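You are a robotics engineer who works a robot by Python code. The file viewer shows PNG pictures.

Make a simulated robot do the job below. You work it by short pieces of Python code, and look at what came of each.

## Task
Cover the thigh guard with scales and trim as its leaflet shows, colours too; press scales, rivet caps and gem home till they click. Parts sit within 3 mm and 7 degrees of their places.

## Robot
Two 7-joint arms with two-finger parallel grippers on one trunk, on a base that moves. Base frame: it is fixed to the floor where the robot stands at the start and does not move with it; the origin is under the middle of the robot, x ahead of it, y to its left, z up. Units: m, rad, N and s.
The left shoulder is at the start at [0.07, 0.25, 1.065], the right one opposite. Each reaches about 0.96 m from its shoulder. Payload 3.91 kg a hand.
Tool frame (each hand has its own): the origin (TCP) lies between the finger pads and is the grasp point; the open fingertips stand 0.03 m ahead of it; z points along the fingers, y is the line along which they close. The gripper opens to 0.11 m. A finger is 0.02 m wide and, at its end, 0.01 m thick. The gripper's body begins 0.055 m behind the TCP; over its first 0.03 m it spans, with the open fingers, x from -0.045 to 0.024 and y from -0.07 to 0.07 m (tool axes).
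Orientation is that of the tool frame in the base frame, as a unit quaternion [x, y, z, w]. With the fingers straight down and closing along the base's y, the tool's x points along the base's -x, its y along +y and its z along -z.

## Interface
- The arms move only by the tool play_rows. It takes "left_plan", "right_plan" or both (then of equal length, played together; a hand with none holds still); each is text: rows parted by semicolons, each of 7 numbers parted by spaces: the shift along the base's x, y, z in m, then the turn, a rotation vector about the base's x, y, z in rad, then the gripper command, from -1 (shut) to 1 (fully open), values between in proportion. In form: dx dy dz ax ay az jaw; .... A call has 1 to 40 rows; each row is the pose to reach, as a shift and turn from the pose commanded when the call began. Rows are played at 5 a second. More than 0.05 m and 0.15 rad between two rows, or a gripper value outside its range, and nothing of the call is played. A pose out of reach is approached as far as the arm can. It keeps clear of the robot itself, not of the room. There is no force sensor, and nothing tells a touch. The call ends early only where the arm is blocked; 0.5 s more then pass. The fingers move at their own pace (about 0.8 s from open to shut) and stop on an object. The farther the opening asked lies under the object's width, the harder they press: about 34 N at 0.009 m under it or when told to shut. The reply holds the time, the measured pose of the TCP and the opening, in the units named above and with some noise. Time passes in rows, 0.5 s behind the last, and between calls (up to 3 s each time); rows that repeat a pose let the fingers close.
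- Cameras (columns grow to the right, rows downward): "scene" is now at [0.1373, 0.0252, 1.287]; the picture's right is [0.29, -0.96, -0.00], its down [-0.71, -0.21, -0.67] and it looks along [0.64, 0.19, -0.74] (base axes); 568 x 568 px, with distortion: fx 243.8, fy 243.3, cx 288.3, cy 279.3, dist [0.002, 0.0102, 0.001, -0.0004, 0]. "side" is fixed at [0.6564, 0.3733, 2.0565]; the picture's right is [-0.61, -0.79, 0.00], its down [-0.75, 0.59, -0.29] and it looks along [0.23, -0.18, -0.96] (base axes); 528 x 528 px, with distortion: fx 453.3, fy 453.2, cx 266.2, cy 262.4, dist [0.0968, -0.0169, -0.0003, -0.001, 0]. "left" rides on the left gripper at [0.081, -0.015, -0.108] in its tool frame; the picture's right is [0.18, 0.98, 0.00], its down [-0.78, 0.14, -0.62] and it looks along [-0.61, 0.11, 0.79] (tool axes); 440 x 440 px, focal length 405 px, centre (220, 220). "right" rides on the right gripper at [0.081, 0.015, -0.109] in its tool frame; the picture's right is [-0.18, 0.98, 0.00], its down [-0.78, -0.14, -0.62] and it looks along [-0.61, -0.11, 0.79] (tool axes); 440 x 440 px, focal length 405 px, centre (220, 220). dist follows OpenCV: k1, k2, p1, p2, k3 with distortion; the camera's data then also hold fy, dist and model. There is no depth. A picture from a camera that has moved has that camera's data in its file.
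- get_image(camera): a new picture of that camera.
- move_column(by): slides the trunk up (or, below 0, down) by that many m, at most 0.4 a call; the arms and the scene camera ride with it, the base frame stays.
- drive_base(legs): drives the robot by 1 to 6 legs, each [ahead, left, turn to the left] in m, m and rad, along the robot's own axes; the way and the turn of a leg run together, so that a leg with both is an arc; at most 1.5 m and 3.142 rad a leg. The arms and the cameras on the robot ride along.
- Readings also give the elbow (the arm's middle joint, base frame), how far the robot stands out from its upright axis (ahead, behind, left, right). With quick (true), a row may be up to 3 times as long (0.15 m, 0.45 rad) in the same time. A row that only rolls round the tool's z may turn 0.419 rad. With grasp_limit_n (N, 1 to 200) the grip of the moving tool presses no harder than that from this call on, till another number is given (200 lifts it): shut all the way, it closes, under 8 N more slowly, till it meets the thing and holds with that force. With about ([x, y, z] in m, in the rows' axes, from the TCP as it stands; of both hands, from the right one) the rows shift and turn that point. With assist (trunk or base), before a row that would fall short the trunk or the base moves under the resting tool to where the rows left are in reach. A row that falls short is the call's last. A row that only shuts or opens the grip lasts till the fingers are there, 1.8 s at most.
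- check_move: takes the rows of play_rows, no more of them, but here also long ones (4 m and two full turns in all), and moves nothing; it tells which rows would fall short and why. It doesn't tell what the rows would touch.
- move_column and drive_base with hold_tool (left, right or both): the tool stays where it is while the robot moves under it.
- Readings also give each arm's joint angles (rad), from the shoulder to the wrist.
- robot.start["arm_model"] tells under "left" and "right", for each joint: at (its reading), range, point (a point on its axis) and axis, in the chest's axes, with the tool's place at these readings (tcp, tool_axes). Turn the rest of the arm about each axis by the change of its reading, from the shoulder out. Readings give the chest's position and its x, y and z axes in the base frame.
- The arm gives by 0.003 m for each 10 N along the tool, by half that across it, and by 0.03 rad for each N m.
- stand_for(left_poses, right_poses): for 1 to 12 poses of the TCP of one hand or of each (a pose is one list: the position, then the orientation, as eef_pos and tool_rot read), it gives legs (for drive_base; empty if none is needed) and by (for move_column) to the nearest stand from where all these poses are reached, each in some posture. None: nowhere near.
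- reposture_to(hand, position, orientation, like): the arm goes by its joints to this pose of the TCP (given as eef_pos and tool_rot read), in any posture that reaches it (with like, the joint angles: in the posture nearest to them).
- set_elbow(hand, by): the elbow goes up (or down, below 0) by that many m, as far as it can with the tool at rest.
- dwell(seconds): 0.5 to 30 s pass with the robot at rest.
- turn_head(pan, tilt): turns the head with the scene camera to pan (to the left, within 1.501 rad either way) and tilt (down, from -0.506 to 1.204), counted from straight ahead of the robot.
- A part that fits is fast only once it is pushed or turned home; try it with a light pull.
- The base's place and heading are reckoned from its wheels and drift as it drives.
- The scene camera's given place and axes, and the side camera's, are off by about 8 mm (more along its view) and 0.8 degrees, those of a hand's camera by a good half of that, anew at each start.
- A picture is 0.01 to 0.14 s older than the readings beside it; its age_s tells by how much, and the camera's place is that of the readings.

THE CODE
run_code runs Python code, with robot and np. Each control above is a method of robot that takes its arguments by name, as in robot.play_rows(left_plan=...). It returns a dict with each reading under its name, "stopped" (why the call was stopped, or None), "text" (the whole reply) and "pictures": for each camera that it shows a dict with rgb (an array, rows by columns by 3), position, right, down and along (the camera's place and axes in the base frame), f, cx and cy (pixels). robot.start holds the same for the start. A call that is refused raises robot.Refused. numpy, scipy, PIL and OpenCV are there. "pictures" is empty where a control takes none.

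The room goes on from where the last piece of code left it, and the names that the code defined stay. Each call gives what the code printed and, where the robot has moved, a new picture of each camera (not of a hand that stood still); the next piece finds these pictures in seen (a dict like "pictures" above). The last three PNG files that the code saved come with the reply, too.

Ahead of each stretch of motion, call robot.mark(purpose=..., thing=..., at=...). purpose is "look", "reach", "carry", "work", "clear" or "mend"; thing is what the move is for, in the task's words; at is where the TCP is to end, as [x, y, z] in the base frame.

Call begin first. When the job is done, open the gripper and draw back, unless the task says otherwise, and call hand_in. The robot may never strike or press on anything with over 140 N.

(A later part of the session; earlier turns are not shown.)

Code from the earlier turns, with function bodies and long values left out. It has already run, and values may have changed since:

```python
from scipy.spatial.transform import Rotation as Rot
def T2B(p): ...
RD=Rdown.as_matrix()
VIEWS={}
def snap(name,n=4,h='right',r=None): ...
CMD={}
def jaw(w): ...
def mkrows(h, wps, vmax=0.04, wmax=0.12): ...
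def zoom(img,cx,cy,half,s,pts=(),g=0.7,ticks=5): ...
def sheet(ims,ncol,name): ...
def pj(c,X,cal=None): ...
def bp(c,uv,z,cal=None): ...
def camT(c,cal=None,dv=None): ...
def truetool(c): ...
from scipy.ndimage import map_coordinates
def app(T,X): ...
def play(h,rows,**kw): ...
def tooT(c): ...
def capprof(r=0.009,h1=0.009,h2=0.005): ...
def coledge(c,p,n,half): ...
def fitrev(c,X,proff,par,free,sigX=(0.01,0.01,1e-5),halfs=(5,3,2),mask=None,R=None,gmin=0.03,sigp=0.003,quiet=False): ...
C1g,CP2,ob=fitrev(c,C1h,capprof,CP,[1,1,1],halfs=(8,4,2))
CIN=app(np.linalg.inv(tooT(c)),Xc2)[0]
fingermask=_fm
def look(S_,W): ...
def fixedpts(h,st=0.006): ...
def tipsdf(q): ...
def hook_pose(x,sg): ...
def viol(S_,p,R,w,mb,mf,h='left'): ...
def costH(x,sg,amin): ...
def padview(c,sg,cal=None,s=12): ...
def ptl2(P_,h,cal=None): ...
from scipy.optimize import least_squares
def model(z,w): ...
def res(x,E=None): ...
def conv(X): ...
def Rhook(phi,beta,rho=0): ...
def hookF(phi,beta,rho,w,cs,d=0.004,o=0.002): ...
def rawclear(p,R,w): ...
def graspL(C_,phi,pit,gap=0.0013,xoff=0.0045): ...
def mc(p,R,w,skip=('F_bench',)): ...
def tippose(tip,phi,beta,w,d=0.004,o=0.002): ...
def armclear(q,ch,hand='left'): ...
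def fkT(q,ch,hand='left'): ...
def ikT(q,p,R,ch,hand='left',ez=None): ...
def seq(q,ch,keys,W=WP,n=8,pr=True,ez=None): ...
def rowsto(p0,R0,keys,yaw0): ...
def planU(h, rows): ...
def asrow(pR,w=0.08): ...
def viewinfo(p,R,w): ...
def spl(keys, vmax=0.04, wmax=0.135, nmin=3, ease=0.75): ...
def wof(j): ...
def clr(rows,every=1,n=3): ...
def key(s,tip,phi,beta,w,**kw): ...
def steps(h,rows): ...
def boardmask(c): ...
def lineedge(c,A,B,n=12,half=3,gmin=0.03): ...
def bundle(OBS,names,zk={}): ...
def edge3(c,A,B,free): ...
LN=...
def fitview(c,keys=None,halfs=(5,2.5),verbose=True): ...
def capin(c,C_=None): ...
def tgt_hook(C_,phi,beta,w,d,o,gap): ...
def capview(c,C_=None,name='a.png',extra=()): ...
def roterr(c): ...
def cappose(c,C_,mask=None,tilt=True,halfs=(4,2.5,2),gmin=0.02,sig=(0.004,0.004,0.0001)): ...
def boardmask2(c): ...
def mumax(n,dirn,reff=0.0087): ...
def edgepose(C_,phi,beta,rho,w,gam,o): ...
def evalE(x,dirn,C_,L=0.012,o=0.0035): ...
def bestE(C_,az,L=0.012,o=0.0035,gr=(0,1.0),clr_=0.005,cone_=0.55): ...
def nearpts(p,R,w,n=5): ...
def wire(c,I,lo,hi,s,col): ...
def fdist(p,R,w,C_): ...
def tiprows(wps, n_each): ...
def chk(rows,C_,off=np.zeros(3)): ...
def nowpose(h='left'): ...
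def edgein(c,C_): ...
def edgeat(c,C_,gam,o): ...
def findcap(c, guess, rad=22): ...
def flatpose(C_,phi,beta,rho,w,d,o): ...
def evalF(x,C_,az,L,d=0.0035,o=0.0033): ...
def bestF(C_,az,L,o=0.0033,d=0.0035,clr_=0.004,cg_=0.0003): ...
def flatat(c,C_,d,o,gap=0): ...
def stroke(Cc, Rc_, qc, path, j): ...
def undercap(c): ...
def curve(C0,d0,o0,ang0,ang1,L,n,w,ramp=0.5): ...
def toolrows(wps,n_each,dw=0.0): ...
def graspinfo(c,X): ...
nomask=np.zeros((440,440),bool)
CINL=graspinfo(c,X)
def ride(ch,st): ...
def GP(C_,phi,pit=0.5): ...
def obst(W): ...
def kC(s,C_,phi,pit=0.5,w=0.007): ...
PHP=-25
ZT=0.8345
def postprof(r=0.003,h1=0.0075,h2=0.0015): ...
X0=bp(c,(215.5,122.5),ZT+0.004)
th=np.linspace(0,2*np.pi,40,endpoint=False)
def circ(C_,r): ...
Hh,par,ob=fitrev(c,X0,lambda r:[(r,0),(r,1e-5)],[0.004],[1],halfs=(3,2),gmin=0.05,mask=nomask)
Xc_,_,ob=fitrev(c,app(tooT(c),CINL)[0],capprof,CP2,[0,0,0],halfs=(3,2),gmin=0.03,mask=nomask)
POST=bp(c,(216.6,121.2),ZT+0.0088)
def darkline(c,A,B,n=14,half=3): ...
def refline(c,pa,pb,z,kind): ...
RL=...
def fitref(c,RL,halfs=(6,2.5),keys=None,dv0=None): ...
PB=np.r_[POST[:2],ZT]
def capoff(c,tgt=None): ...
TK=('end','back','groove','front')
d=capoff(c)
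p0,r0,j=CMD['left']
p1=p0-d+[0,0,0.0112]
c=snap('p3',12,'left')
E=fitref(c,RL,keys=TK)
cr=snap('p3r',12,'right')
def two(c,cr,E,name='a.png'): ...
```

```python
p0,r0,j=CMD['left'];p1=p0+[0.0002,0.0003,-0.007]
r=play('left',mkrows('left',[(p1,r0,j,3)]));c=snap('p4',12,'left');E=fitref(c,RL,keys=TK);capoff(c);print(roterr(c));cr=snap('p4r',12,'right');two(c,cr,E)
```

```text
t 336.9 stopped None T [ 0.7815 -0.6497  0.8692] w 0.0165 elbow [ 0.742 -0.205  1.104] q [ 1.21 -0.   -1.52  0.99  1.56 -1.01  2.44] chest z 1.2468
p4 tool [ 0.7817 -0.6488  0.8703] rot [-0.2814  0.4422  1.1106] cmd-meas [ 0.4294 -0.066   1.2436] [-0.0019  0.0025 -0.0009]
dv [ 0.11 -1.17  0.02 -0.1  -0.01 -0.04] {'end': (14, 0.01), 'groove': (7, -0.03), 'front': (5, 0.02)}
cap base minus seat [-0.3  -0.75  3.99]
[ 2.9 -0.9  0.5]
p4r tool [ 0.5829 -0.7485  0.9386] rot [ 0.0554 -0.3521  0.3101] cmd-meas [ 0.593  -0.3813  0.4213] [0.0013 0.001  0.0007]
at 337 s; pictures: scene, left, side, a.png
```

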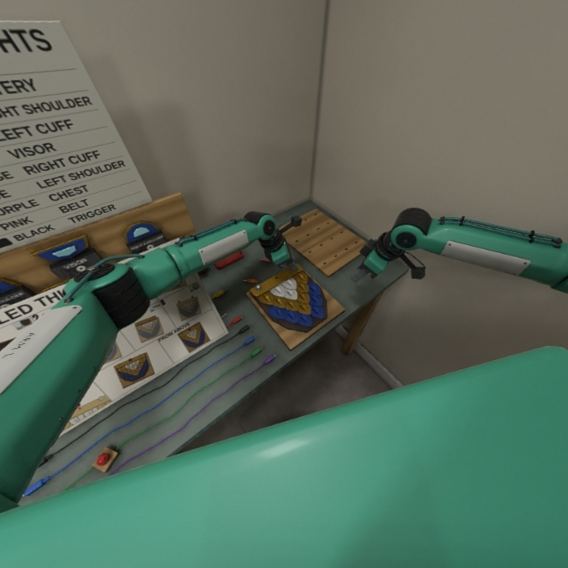

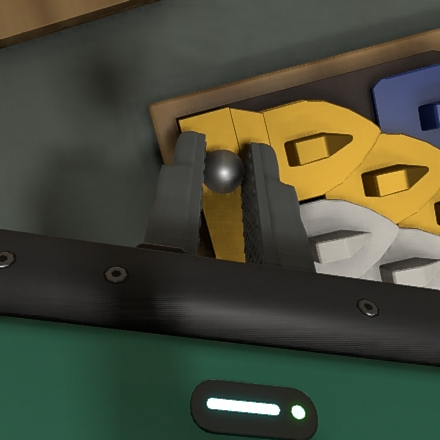

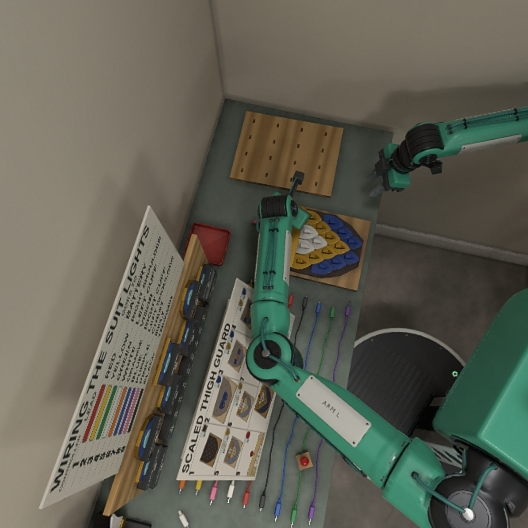

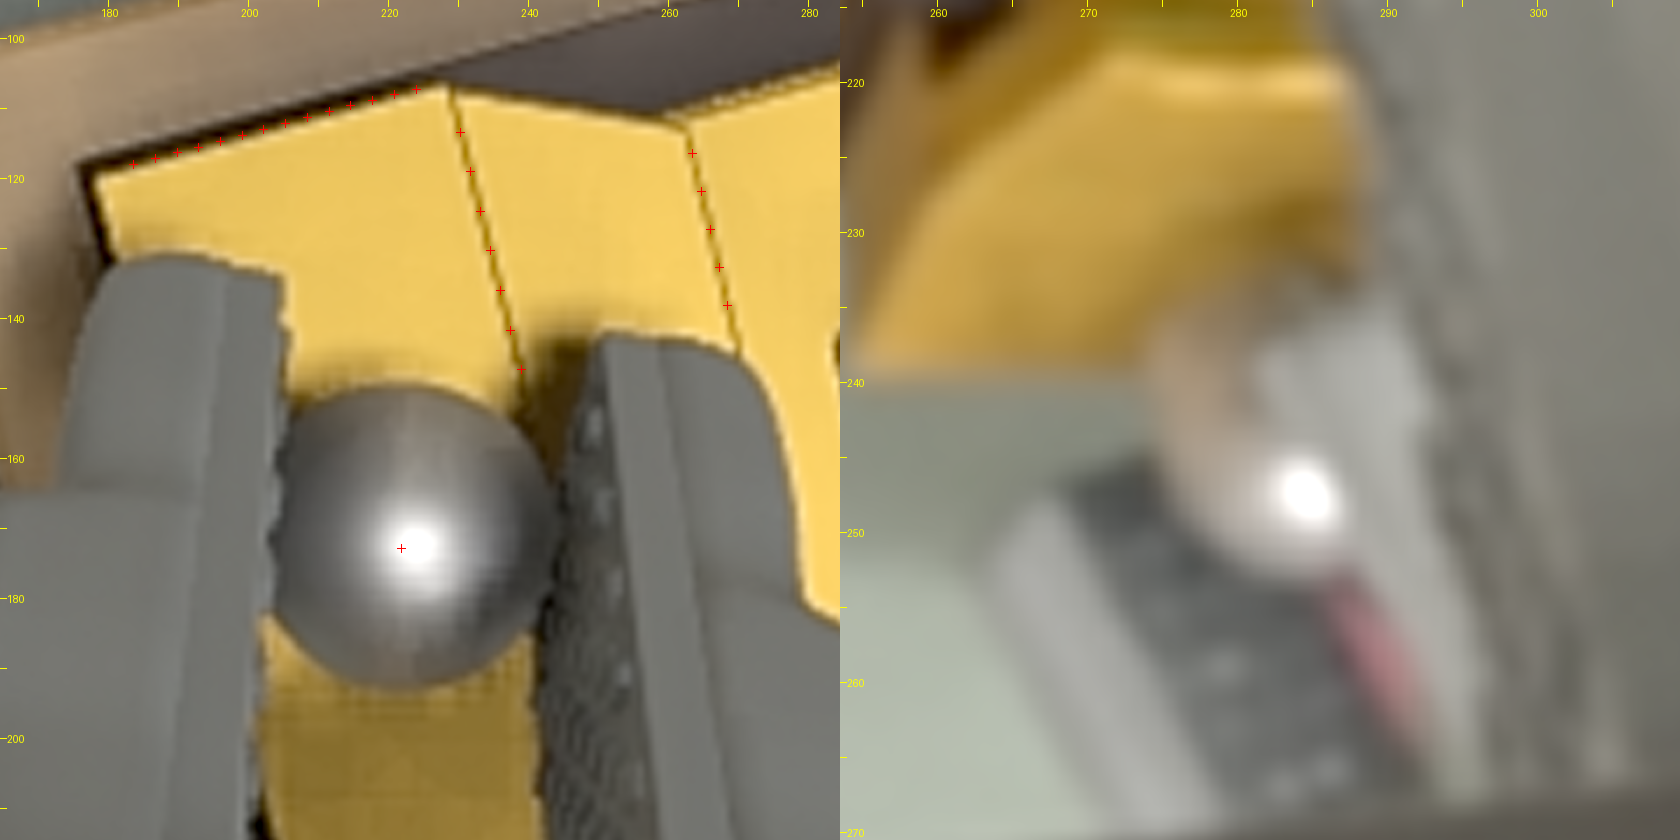

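```python
p0,r0,j=CMD['left'];SEAT=p0+[0.0001,0.0003,-0.004];fw=np.array([np.sin(np.radians(PHP)),-np.cos(np.radians(PHP)),0])
robot.mark(purpose='work',thing='rivet cap',at=[float(x) for x in T2B(SEAT)])
p1=SEAT+[0,0,-0.007]+fw*0.0011
r=play('left',mkrows('left',[(SEAT,r0,j,2),(p1,r0,j,3)]));c=snap('p5',12,'left');E=fitref(c,RL,keys=TK);capoff(c);print(roterr(c));cr=snap('p5r',12,'right');two(c,cr,E)
def hl(cr,x,y):
    g=cr['rgbf'].min(2)[y-6:y+7,x-6:x+7];w_=np.clip(g-0.75*g.max(),0,None);yy,xx=np.mgrid[y-6:y+7,x-6:x+7];return np.round([(w_*xx).sum()/w_.sum(),(w_*yy).sum()/w_.sum()],2)
print(hl(VIEWS['p3r'],286,255),hl(VIEWS['p4r'],284,247),hl(cr,284,243))
Xc_,_,ob=fitrev(c,app(tooT(c),CINL)[0],capprof,CP2,[0,0,0],halfs=(3,2),gmin=0.03,mask=nomask);print('cap in hand',np.round(app(np.linalg.inv(tooT(c)),Xc_)[0]*1000,2))
```

```text
t 338.2 stopped None T [ 0.7811 -0.6493  0.8665] w 0.0165 elbow [ 0.739 -0.209  1.101] q [ 1.2  -0.01 -1.52  0.97  1.56 -1.    2.42] chest z 1.2448
p5 tool [ 0.7824 -0.6497  0.8659] rot [-0.2829  0.4473  1.1054] cmd-meas [-0.5887  0.1258 -5.3807] [-0.0004 -0.0025  0.0043]
dv [-0.53  0.14  0.08  0.02  0.08  0.13] {'end': (14, 0.02), 'groove': (7, 0.08), 'front': (6, 0.12)}
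cap base minus seat [-0.42 -0.43 -0.27]
[-1.6  1.4 -4.3]
p5r tool [ 0.5837 -0.749   0.9376] rot [ 0.0562 -0.3541  0.3102] cmd-meas [-0.1771  0.146   1.4795] [0.0004 0.003  0.0006]
[286.03 255.12] [284.62 247.54] [283.44 243.7 ]
rev [ 0.7777 -0.6586  0.8342] par [9.19 6.04 8.54] n 65 mad 0.88
cap in hand [-6.54 -0.17 32.63]
at 338 s; pictures: scene, left, side, a.png
```

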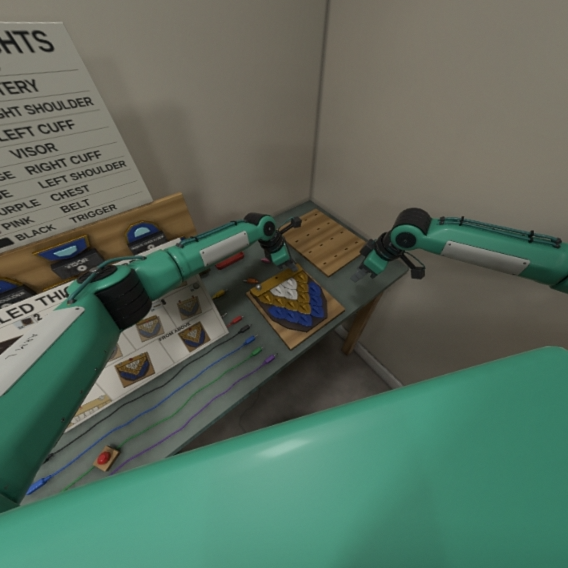

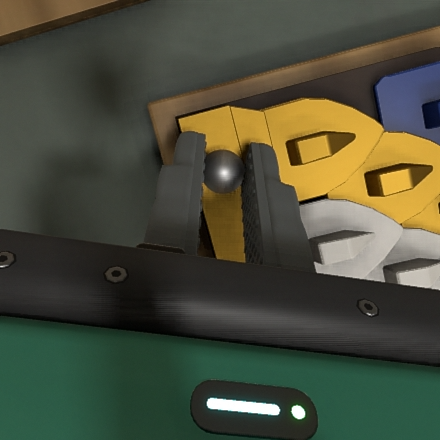

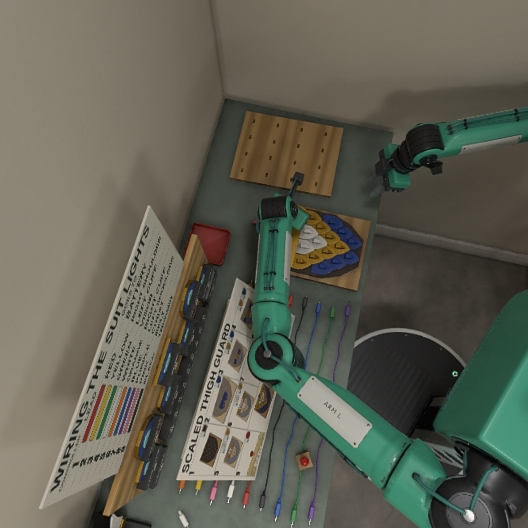

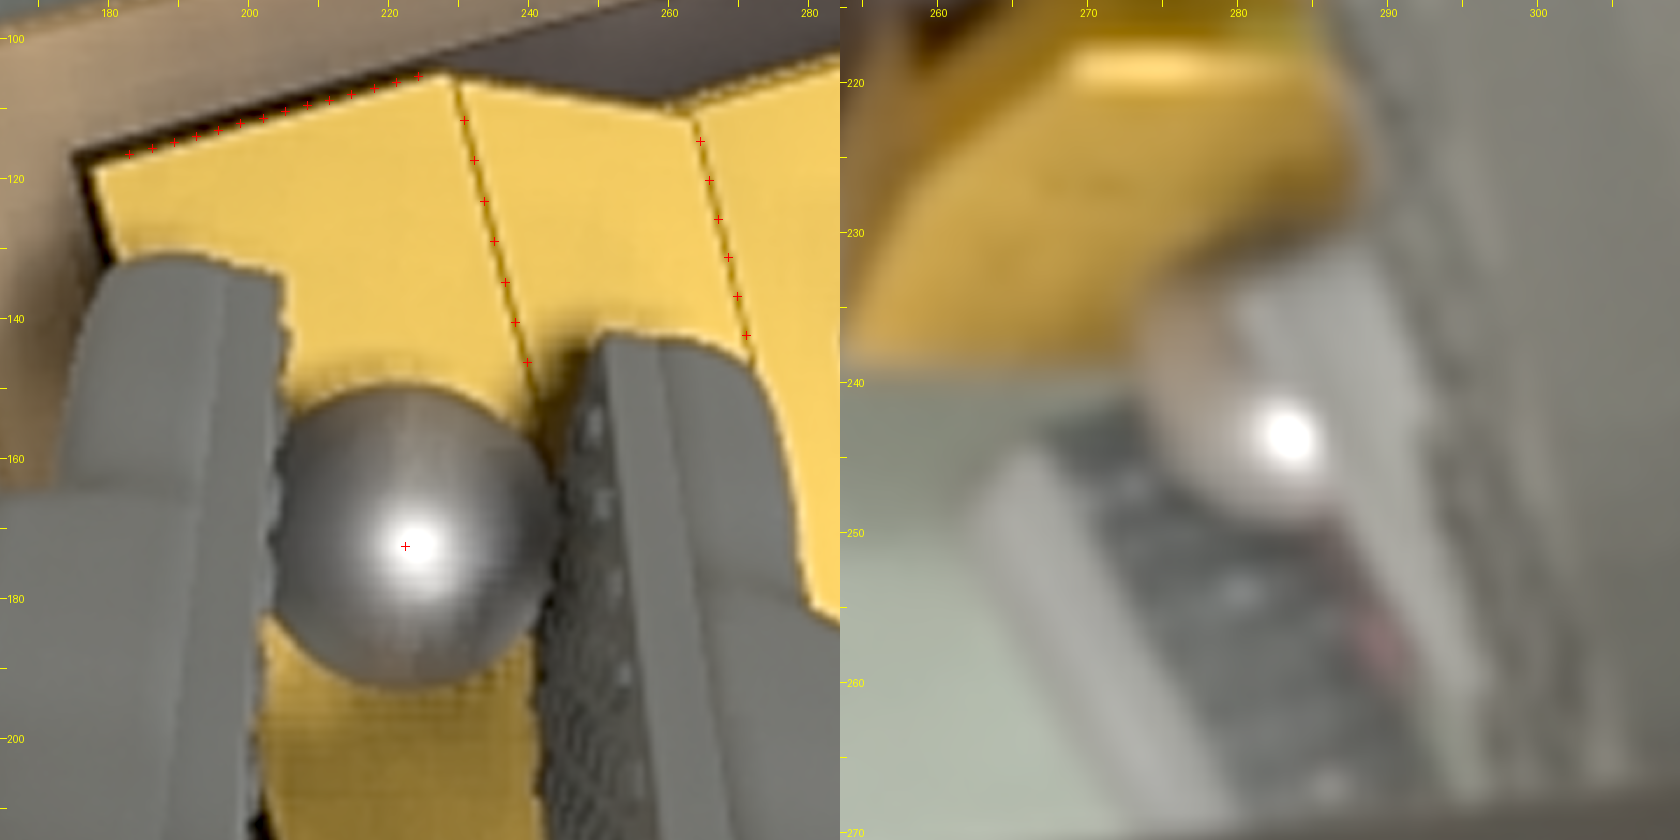

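```python
p0,r0,j=CMD['left'];p1=SEAT+[0,0,0.0022]
r=play('left',mkrows('left',[(SEAT,r0,j,2),(p1,r0,j,1)]));c=snap('p6',12,'left');E=fitref(c,RL,keys=TK);capoff(c);print(roterr(c));cr=snap('p6r',12,'right');two(c,cr,E)
print(hl(cr,284,244))
```

```text
t 339.3 stopped None T [ 0.7819 -0.6488  0.8684] w 0.0165 elbow [ 0.741 -0.206  1.102] q [ 1.2   0.   -1.52  0.98  1.55 -1.01  2.43] chest z 1.246
p6 tool [ 0.7823 -0.6495  0.8688] rot [-0.283   0.442   1.1106] cmd-meas [-0.0291  0.9897  0.9641] [-0.0003  0.0028 -0.001 ]
dv [-0.14  0.13  0.03  0.01  0.03  0.04] {'end': (14, 0.04), 'groove': (7, 0.02), 'front': (6, 0.05)}
cap base minus seat [ 0.04 -0.22  2.49]
[ 1.8 -1.9  1. ]
p6r tool [ 0.5832 -0.7487  0.9391] rot [ 0.0561 -0.3531  0.3099] cmd-meas [ 0.278  -0.1132  0.004 ] [0.0005 0.002  0.001 ]
[284.93 246.15]
at 339 s; pictures: scene, side, a.png
```

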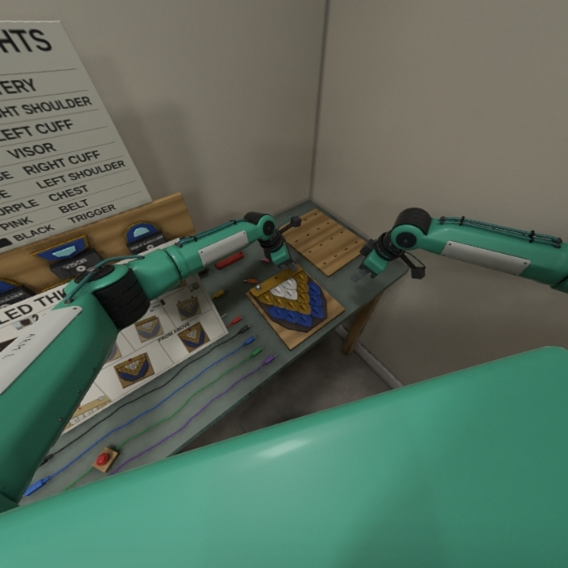

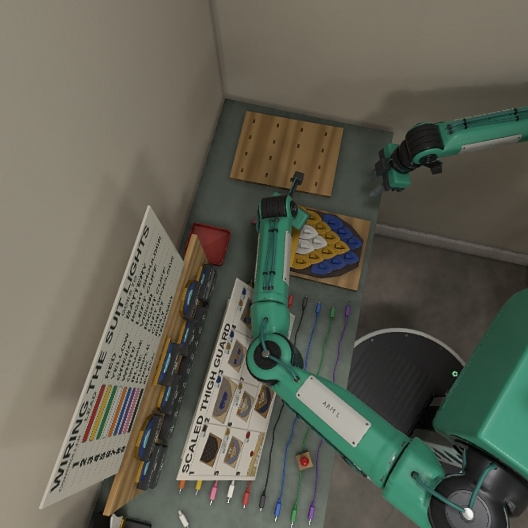

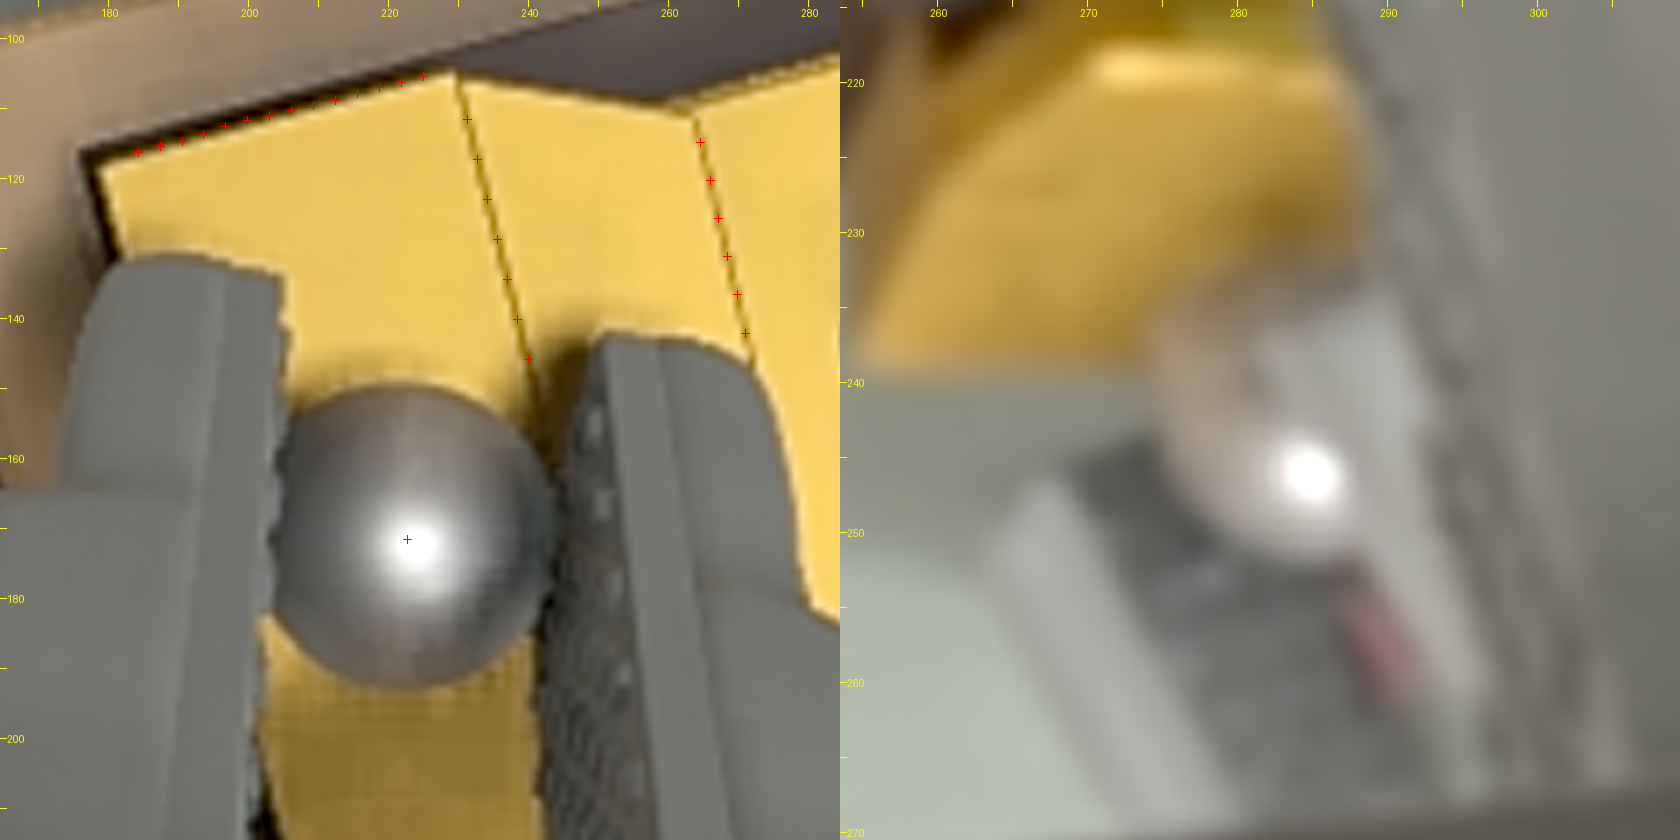

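```python
for n in['c1p','c1q','c1r','c1s','c1t','c1u','c1v','c1w','c1x']:
    c_=VIEWS[n];X=app(tooT(c_),CIN)[0];print(n,np.round(X,4),c_['w'],np.round(Rot.from_matrix(truetool(c_)[1]@RD.T).as_euler('ZYX'),4))
for n in['p3','p4','p5','p6']:
    c_=VIEWS[n];X=app(tooT(c_),CINL)[0];print(n,np.round(X,4),c_['w'],np.round(Rot.from_matrix(truetool(c_)[1]@RD.T).as_euler('ZYX'),4))
sheet([zoom(VIEWS[n]['rgbf'],222,172,50,6,ticks=10) for n in('c1t','c1u','c1v','c1w','c1x')]+[zoom(VIEWS['p5r']['rgbf'],415,243,25,12)],3,'a.png')
import linecache
k=[k for k in linecache.cache if k.startswith('code')];k=sorted(k,key=lambda s:int(s[4:]) if s[4:].isdigit() else 0)
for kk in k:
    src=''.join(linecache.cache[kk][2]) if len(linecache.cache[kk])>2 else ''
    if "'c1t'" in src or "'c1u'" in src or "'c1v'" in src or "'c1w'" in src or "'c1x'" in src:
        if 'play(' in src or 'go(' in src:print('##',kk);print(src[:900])
```

```text
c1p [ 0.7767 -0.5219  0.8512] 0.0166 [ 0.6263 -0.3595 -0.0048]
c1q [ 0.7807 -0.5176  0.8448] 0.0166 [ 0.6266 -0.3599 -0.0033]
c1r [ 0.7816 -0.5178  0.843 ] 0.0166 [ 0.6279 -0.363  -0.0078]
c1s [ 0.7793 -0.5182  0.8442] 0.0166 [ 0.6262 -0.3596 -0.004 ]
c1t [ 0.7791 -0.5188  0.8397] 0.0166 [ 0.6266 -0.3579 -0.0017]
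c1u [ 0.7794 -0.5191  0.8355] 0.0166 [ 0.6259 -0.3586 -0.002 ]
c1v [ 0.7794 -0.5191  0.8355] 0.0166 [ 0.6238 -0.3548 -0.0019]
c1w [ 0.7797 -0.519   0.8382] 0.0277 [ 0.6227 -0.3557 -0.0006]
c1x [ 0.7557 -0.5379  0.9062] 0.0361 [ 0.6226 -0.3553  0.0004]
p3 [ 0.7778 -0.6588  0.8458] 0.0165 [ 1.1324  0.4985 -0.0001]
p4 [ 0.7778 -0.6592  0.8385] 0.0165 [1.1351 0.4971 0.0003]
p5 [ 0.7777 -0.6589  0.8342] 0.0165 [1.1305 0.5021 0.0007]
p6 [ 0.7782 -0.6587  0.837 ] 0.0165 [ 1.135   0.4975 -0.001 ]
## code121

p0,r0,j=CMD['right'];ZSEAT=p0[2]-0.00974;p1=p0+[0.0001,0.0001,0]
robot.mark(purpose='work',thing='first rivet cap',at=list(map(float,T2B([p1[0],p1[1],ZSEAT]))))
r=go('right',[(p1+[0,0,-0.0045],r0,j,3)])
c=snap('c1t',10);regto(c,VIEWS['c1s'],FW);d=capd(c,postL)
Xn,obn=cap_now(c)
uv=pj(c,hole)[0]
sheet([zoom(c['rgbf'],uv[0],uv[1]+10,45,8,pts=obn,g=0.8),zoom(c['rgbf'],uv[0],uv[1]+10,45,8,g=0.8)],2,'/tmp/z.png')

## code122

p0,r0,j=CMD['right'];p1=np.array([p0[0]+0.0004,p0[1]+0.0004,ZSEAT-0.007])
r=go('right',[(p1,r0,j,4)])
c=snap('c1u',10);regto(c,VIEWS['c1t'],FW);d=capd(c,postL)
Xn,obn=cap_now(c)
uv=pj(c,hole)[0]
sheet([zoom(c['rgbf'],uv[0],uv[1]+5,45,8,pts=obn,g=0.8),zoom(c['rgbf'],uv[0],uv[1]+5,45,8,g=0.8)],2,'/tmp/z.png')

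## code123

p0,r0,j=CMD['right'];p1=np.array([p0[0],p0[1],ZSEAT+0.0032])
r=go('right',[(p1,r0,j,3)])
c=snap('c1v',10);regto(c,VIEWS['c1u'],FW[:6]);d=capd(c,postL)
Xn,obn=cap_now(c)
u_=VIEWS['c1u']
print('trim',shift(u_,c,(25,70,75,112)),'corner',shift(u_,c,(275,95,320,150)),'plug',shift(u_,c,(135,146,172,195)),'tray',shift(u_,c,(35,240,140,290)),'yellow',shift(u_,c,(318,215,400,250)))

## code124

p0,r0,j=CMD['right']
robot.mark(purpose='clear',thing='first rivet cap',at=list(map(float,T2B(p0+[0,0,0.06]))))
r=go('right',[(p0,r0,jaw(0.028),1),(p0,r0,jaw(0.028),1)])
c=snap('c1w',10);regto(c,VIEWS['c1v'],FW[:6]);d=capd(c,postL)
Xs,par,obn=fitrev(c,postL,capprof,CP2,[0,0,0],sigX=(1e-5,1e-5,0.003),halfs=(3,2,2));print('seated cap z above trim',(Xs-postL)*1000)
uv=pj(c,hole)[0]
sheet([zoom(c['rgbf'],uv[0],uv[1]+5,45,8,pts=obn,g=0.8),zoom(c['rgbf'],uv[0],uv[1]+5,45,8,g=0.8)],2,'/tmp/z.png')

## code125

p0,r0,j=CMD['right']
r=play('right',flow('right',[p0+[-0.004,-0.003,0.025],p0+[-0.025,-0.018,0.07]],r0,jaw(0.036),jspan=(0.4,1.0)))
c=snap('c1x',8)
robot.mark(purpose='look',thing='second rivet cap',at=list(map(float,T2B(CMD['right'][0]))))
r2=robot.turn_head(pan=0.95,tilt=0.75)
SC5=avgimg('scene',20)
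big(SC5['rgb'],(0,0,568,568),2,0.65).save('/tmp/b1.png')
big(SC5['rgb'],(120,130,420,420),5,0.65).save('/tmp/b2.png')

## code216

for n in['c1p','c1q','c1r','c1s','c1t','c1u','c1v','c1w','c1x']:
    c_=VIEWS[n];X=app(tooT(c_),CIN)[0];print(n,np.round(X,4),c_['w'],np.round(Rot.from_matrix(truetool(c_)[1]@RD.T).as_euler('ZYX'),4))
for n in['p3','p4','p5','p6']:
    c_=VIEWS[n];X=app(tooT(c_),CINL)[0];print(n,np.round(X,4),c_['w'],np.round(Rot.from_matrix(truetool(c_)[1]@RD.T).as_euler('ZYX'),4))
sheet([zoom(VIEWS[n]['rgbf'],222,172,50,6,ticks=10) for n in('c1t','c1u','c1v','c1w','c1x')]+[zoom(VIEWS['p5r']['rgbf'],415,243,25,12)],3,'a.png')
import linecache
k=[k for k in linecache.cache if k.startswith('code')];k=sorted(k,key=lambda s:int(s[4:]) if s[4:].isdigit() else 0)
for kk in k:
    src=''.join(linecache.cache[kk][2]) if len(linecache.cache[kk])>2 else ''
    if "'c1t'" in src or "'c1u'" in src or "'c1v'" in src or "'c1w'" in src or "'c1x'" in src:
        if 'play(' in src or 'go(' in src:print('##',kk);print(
at 339 s; pictures: a.png
```

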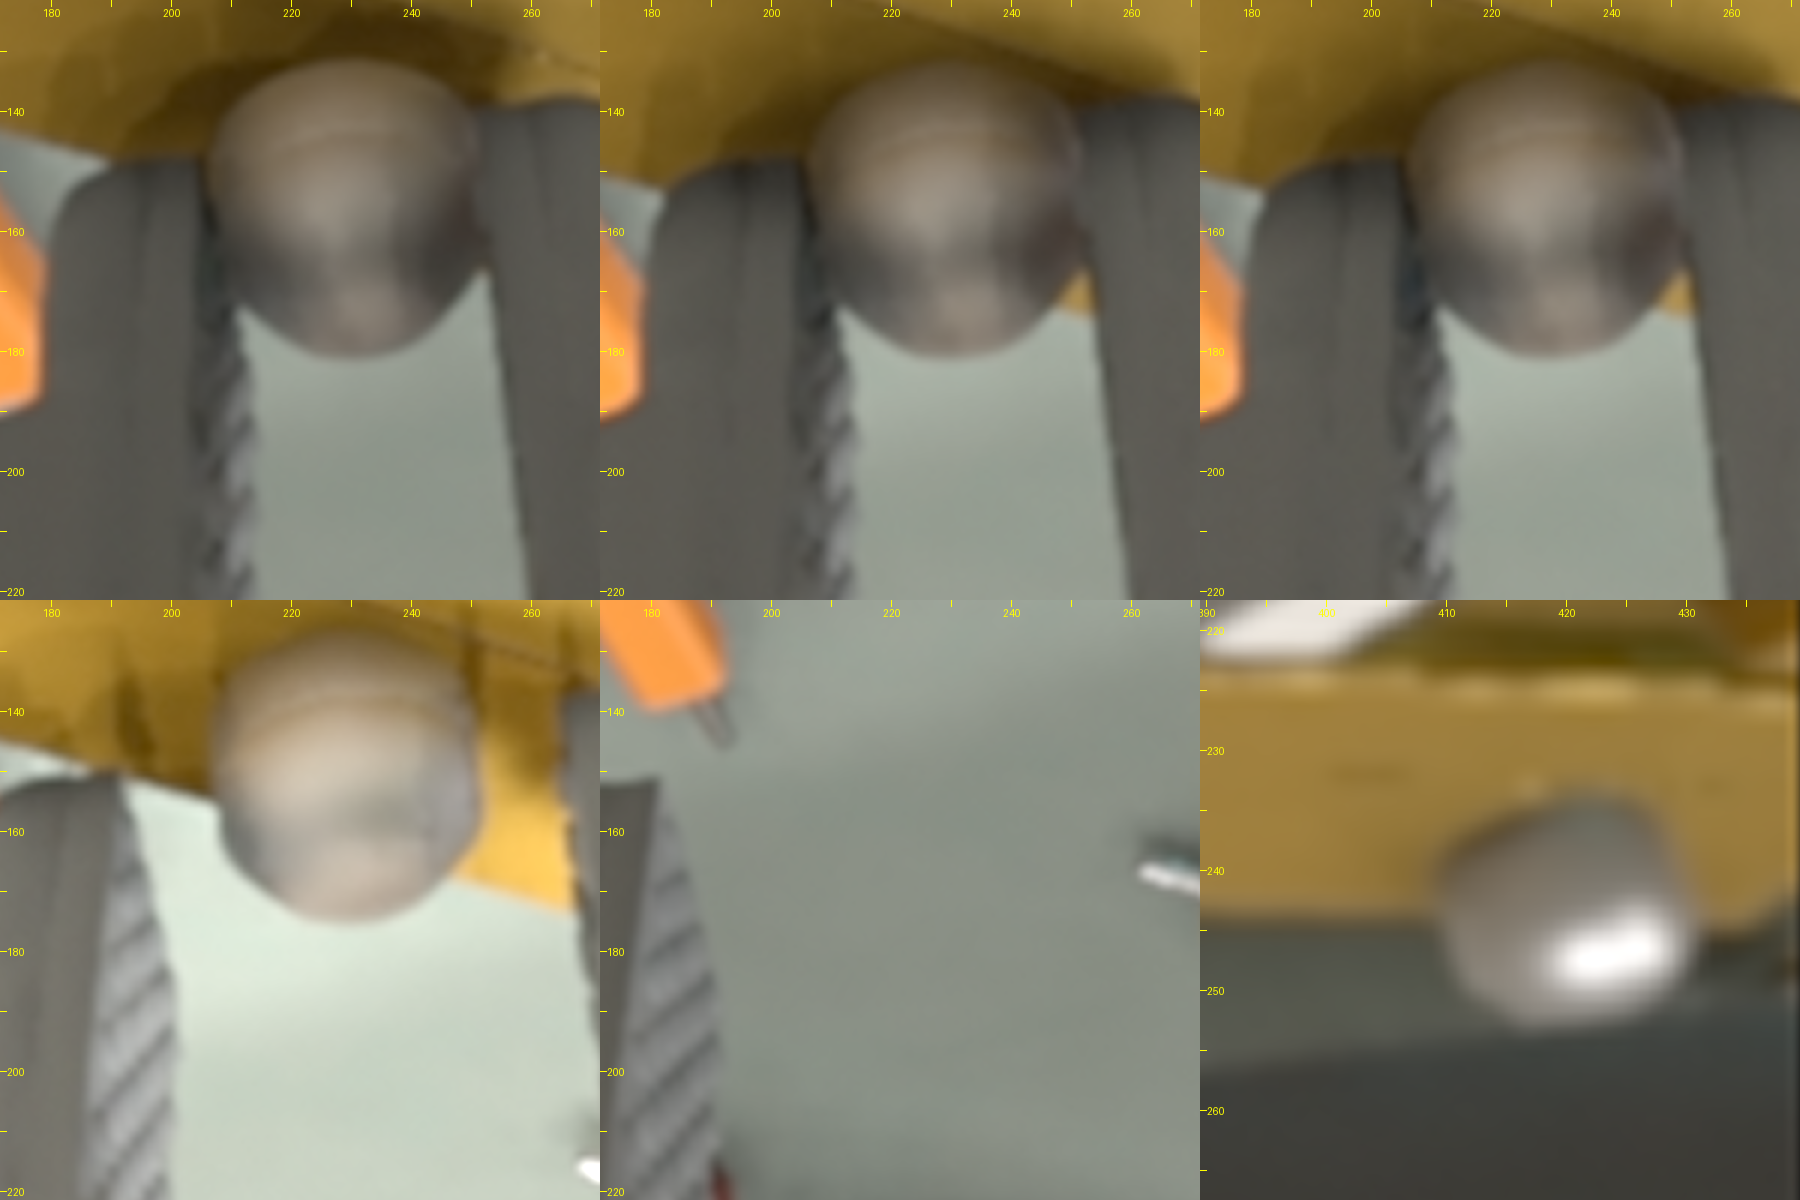

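```python
p0,r0,j=CMD['left'];robot.mark(purpose='mend',thing='rivet cap',at=[float(x) for x in T2B(SEAT)])
p1=p0+[0,0,-0.0013]+fw*0.002
r=play('left',mkrows('left',[(p0,r0,jaw(0.024),1),(p1,r0,jaw(0.024),2)]));c=snap('p7',12,'left');E=fitref(c,RL,keys=TK);cr=snap('p7r',12,'right')
X,_,ob=fitrev(c,PB+[0,0,-0.0003],capprof,CP2,[0,0,0],halfs=(3,2),gmin=0.03);print(X-PB);graspinfo(c,X);two(c,cr,E);print(hl(cr,284,244))
```

```text
t 340.4 stopped None T [ 0.7802 -0.6497  0.8659] w 0.0238 elbow [ 0.741 -0.21   1.101] q [ 1.2  -0.   -1.52  0.98  1.55 -1.01  2.43] chest z 1.246
p7 tool [ 0.7804 -0.6502  0.8668] rot [-0.2821  0.4429  1.1098] cmd-meas [ 1.0241 -0.1175  1.5828] [-0.0013  0.0018 -0.0001]
dv [ 0.08  0.21  0.05  0.02  0.   -0.21] {'end': (14, 0.04), 'groove': (8, 0.05), 'front': (5, 0.09)}
p7r tool [ 0.5832 -0.7488  0.9387] rot [ 0.0563 -0.3528  0.3098] cmd-meas [ 0.292  -0.1104  0.332 ] [0.0004 0.0017 0.0011]
rev [ 0.7778 -0.6583  0.8342] par [9.19 6.04 8.54] n 63 mad 0.53
[-0.0003  0.0002 -0.0003]
cap base in tool [-8.1 -1.1 32.8] tip edge crosses the axis at height 3.5, x -6.4; lowest corner over base 1.8
[287.01 244.59]
at 340 s; pictures: scene, left, side, a.png
```

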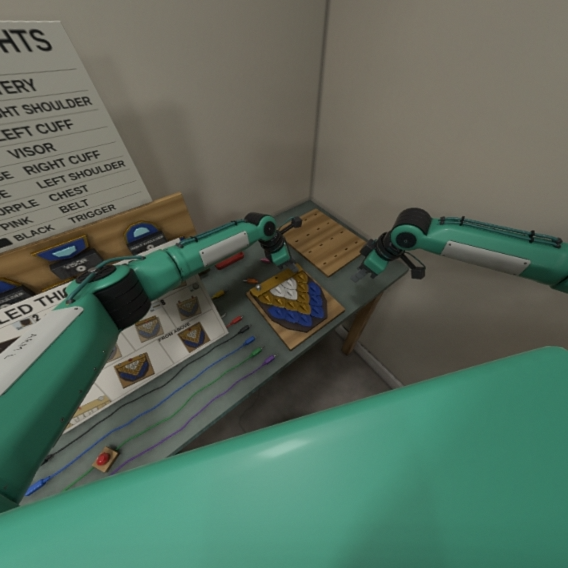

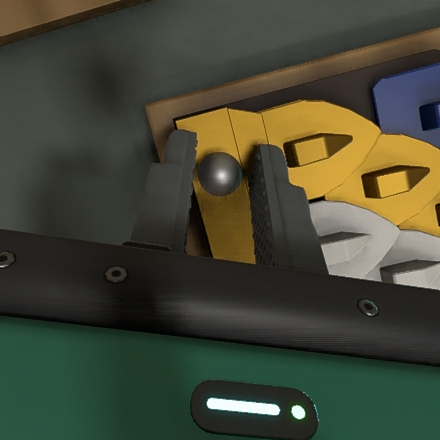

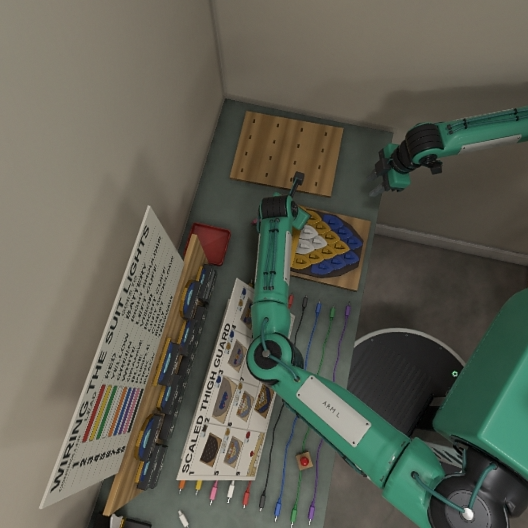

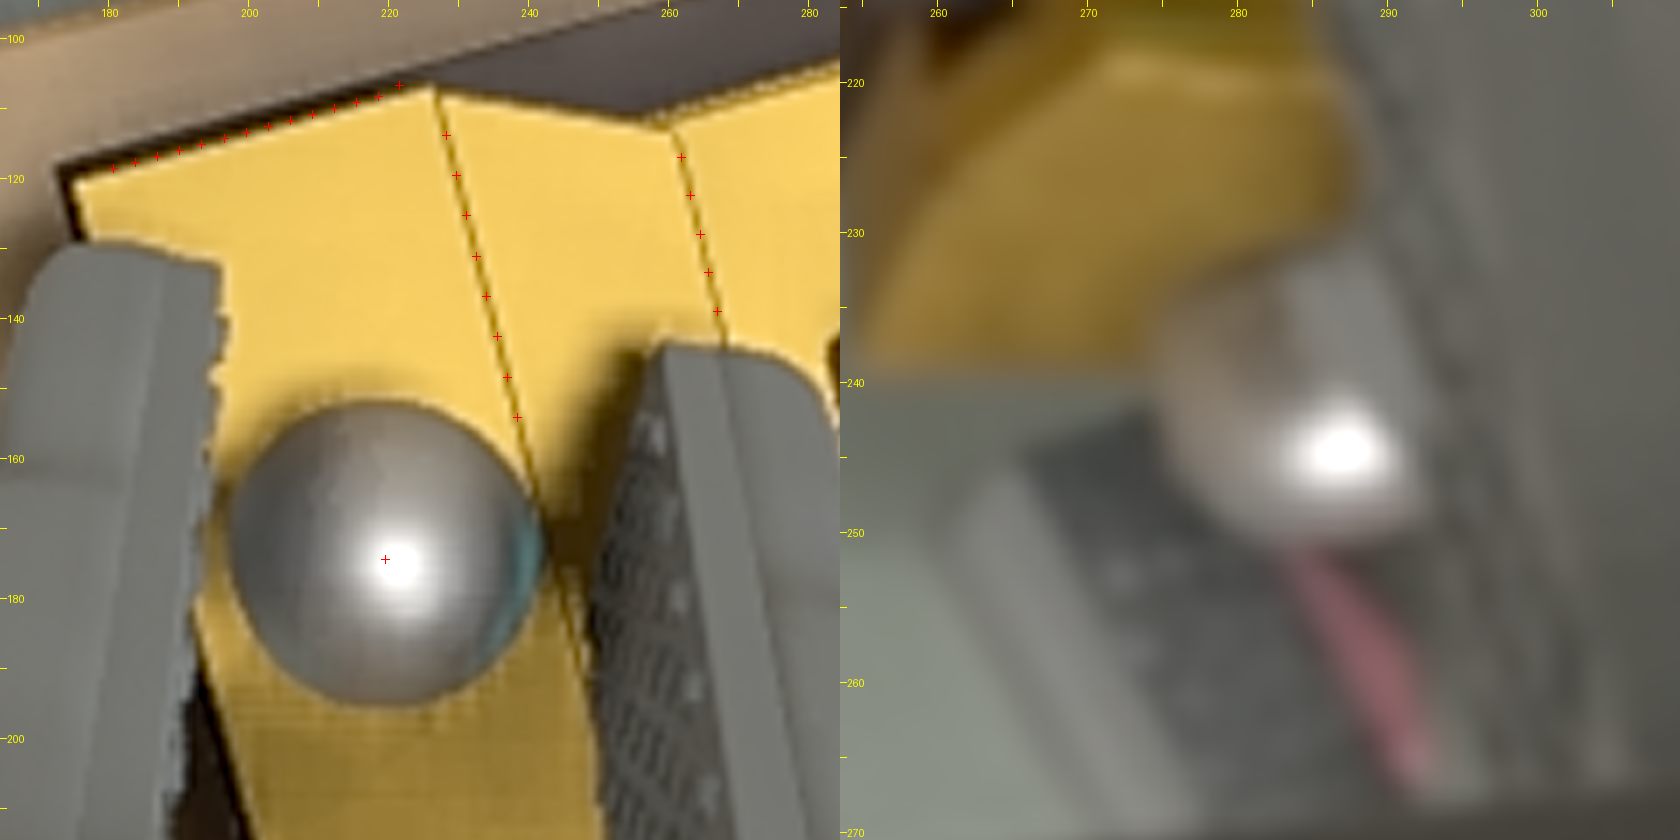

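```python
c=VIEWS['p7'];pt,Rt=truetool(c);p0,r0,j=CMD['left'];p1=p0+Rt[:,1]*(-0.0009)+[0,0,0.0008]+fw*0.0004
r=play('left',mkrows('left',[(p1,r0,jaw(0.024),1),(p1,r0,jaw(0.007),2)]));c=snap('p8',12,'left');E=fitref(c,RL,keys=TK);cr=snap('p8r',12,'right')
X,_,ob=fitrev(c,PB+[0,0,0.0003],capprof,CP2,[0,0,0],halfs=(3,2),gmin=0.03,mask=nomask);print(X-PB);CINL=graspinfo(c,X);print(hl(cr,284,244));SEAT=p1.copy()
r=play('left',mkrows('left',[(p1+[0,0,0.012],r0,jaw(0.007),3)]));c=snap('p9',12,'left');E=fitref(c,RL,keys=TK);capoff(c);cr=snap('p9r',12,'right');two(c,cr,E);print(hl(cr,286,255))
Xc_,_,ob=fitrev(c,app(tooT(c),CINL)[0],capprof,CP2,[0,0,0],halfs=(3,2),gmin=0.03,mask=nomask);print('cap in hand',np.round(app(np.linalg.inv(tooT(c)),Xc_)[0]*1000,2))
```

```text
t 341.3 stopped None T [ 0.7806 -0.6512  0.8673] w 0.0169 elbow [ 0.744 -0.208  1.103] q [ 1.2  -0.01 -1.52  0.97  1.55 -1.01  2.43] chest z 1.246
p8 tool [ 0.7823 -0.6515  0.8689] rot [-0.2785  0.4445  1.1083] cmd-meas [-0.2642  0.363   0.2733] [-0.0049  0.0003  0.0014]
dv [-0.56  0.55  0.01  0.05  0.05 -0.13] {'end': (14, 0.04), 'groove': (6, -0.0), 'front': (5, 0.02)}
p8r tool [ 0.5831 -0.7488  0.9387] rot [ 0.0563 -0.3529  0.3098] cmd-meas [ 0.3467 -0.0387  0.3223] [0.0004 0.0018 0.001 ]
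rev [ 0.7782 -0.6586  0.8348] par [9.19 6.04 8.54] n 69 mad 0.69
[ 0.0001 -0.0001  0.0003]
cap base in tool [-8.9 -0.2 34. ] tip edge crosses the axis at height 4.9, x -6.5; lowest corner over base 3.3
[283.52 245.95]
t 342.4 stopped None T [ 0.7813 -0.6518  0.8785] w 0.0169 elbow [ 0.744 -0.212  1.107] q [ 1.22  0.   -1.51  1.    1.55 -1.03  2.44] chest z 1.246
p9 tool [ 0.782  -0.6508  0.8794] rot [-0.2776  0.441   1.1107] cmd-meas [ 0.0839 -0.2753  1.8386] [-0.0058  0.0037 -0.001 ]
dv [-0.47 -0.18  0.04 -0.02  0.06 -0.02] {'end': (14, 0.0), 'groove': (7, 0.04), 'front': (5, 0.06)}
cap base minus seat [-0.12 -0.11 10.73]
p9r tool [ 0.5833 -0.7488  0.9387] rot [ 0.0565 -0.3531  0.3099] cmd-meas [ 0.1984 -0.0795  0.4081] [0.0002 0.002  0.0009]
[284.98 256.67]
rev [ 0.7782 -0.6589  0.8452] par [9.19 6.04 8.54] n 63 mad 0.48
cap in hand [-8.72 -0.41 34.13]
at 342 s; pictures: scene, left, side, a.png
```

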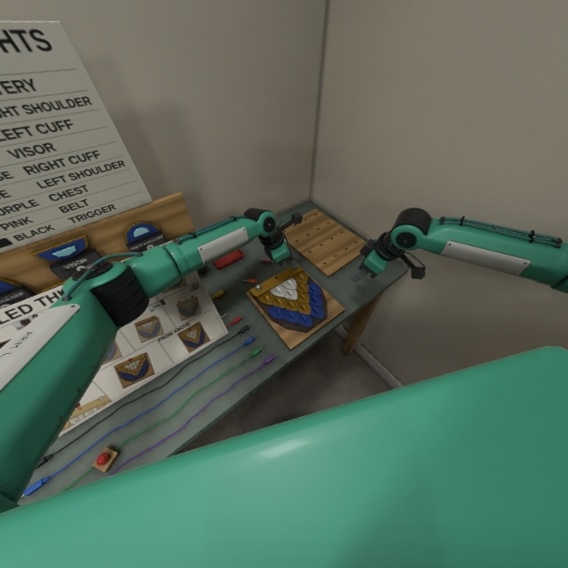

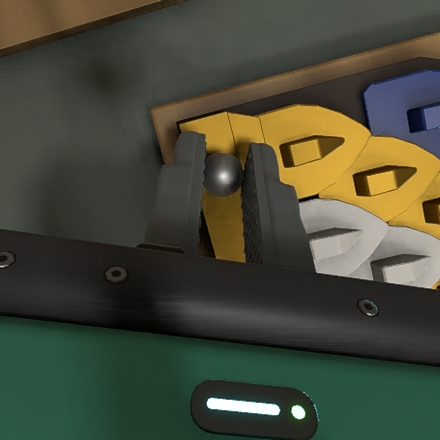

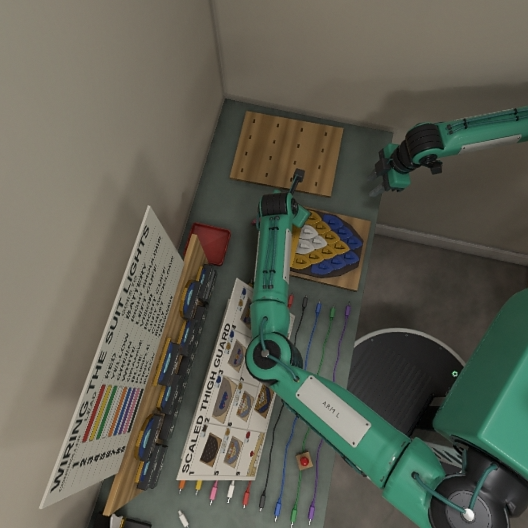

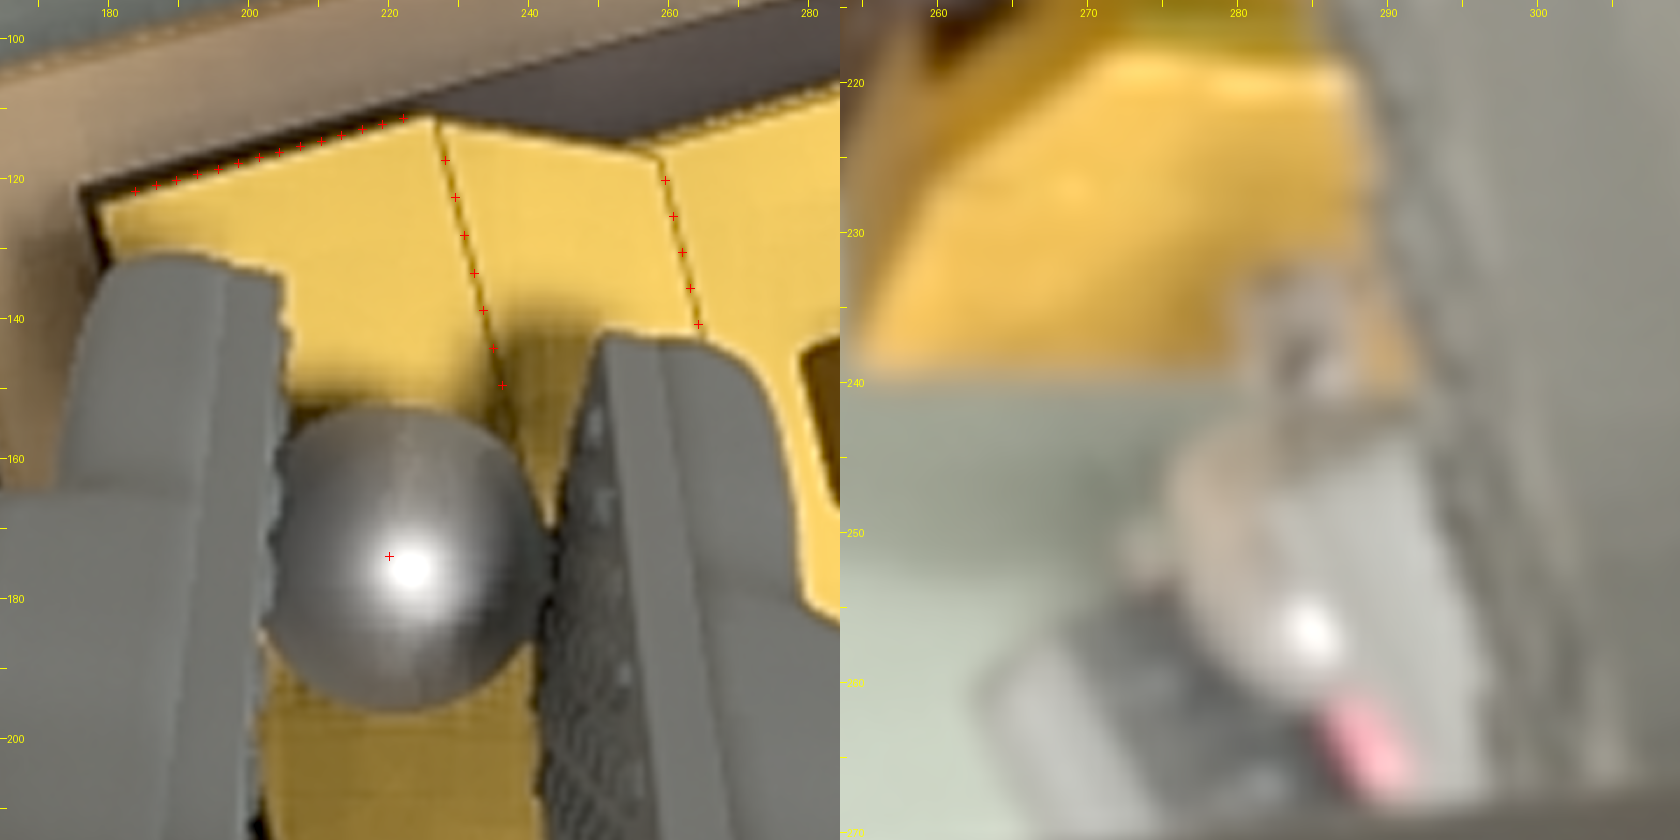

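```python
def ey(cr,xs,y0,half=3):
    o=[]
    for x in xs:
        e=coledge(cr,np.array([x,y0],float),np.array([0,1.0]),half)
        if e is not None:o.append(y0+e[0])
    return np.median(o) if o else np.nan
for n,yd,yf in(('p3r',260.5,253),('p4r',253,245.5),('p5r',249.5,241.5),('p6r',252,244.5),('p7r',250.7,243),('p8r',251,244.5),('p9r',261.5,255.5)):
    cr=VIEWS[n];tb=ey(cr,range(258,270,2),239.5);dome=ey(cr,(281.5,282,282.5) if yd<255 else (283,283.5,284),yd,2.5);fin=ey(cr,(269,270,271),yf+0.5,2.5)
    print(n,'trim edge %.2f dome-trim %.2f finger-trim %.2f'%(tb,dome-tb,fin-tb),'tool z %.4f'%truetool(VIEWS[n[:-1]])[0][2])
sheet([zoom(VIEWS[n]['rgbf'],278,243,18,12,g=0.6) for n in('p4r','p5r','p6r','p7r','p8r','p9r')],3,'a.png')
```

```text
p3r trim edge 238.83 dome-trim 21.33 finger-trim nan tool z 0.8775
p4r trim edge 239.00 dome-trim 13.85 finger-trim 6.83 tool z 0.8702
p5r trim edge 238.54 dome-trim 10.76 finger-trim nan tool z 0.8659
p6r trim edge 238.77 dome-trim 12.59 finger-trim 5.88 tool z 0.8687
p7r trim edge 238.90 dome-trim 11.70 finger-trim nan tool z 0.8668
p8r trim edge 238.84 dome-trim 12.21 finger-trim 5.09 tool z 0.8689
p9r trim edge 238.92 dome-trim 22.76 finger-trim 16.06 tool z 0.8794
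at 342 s; pictures: a.png
```

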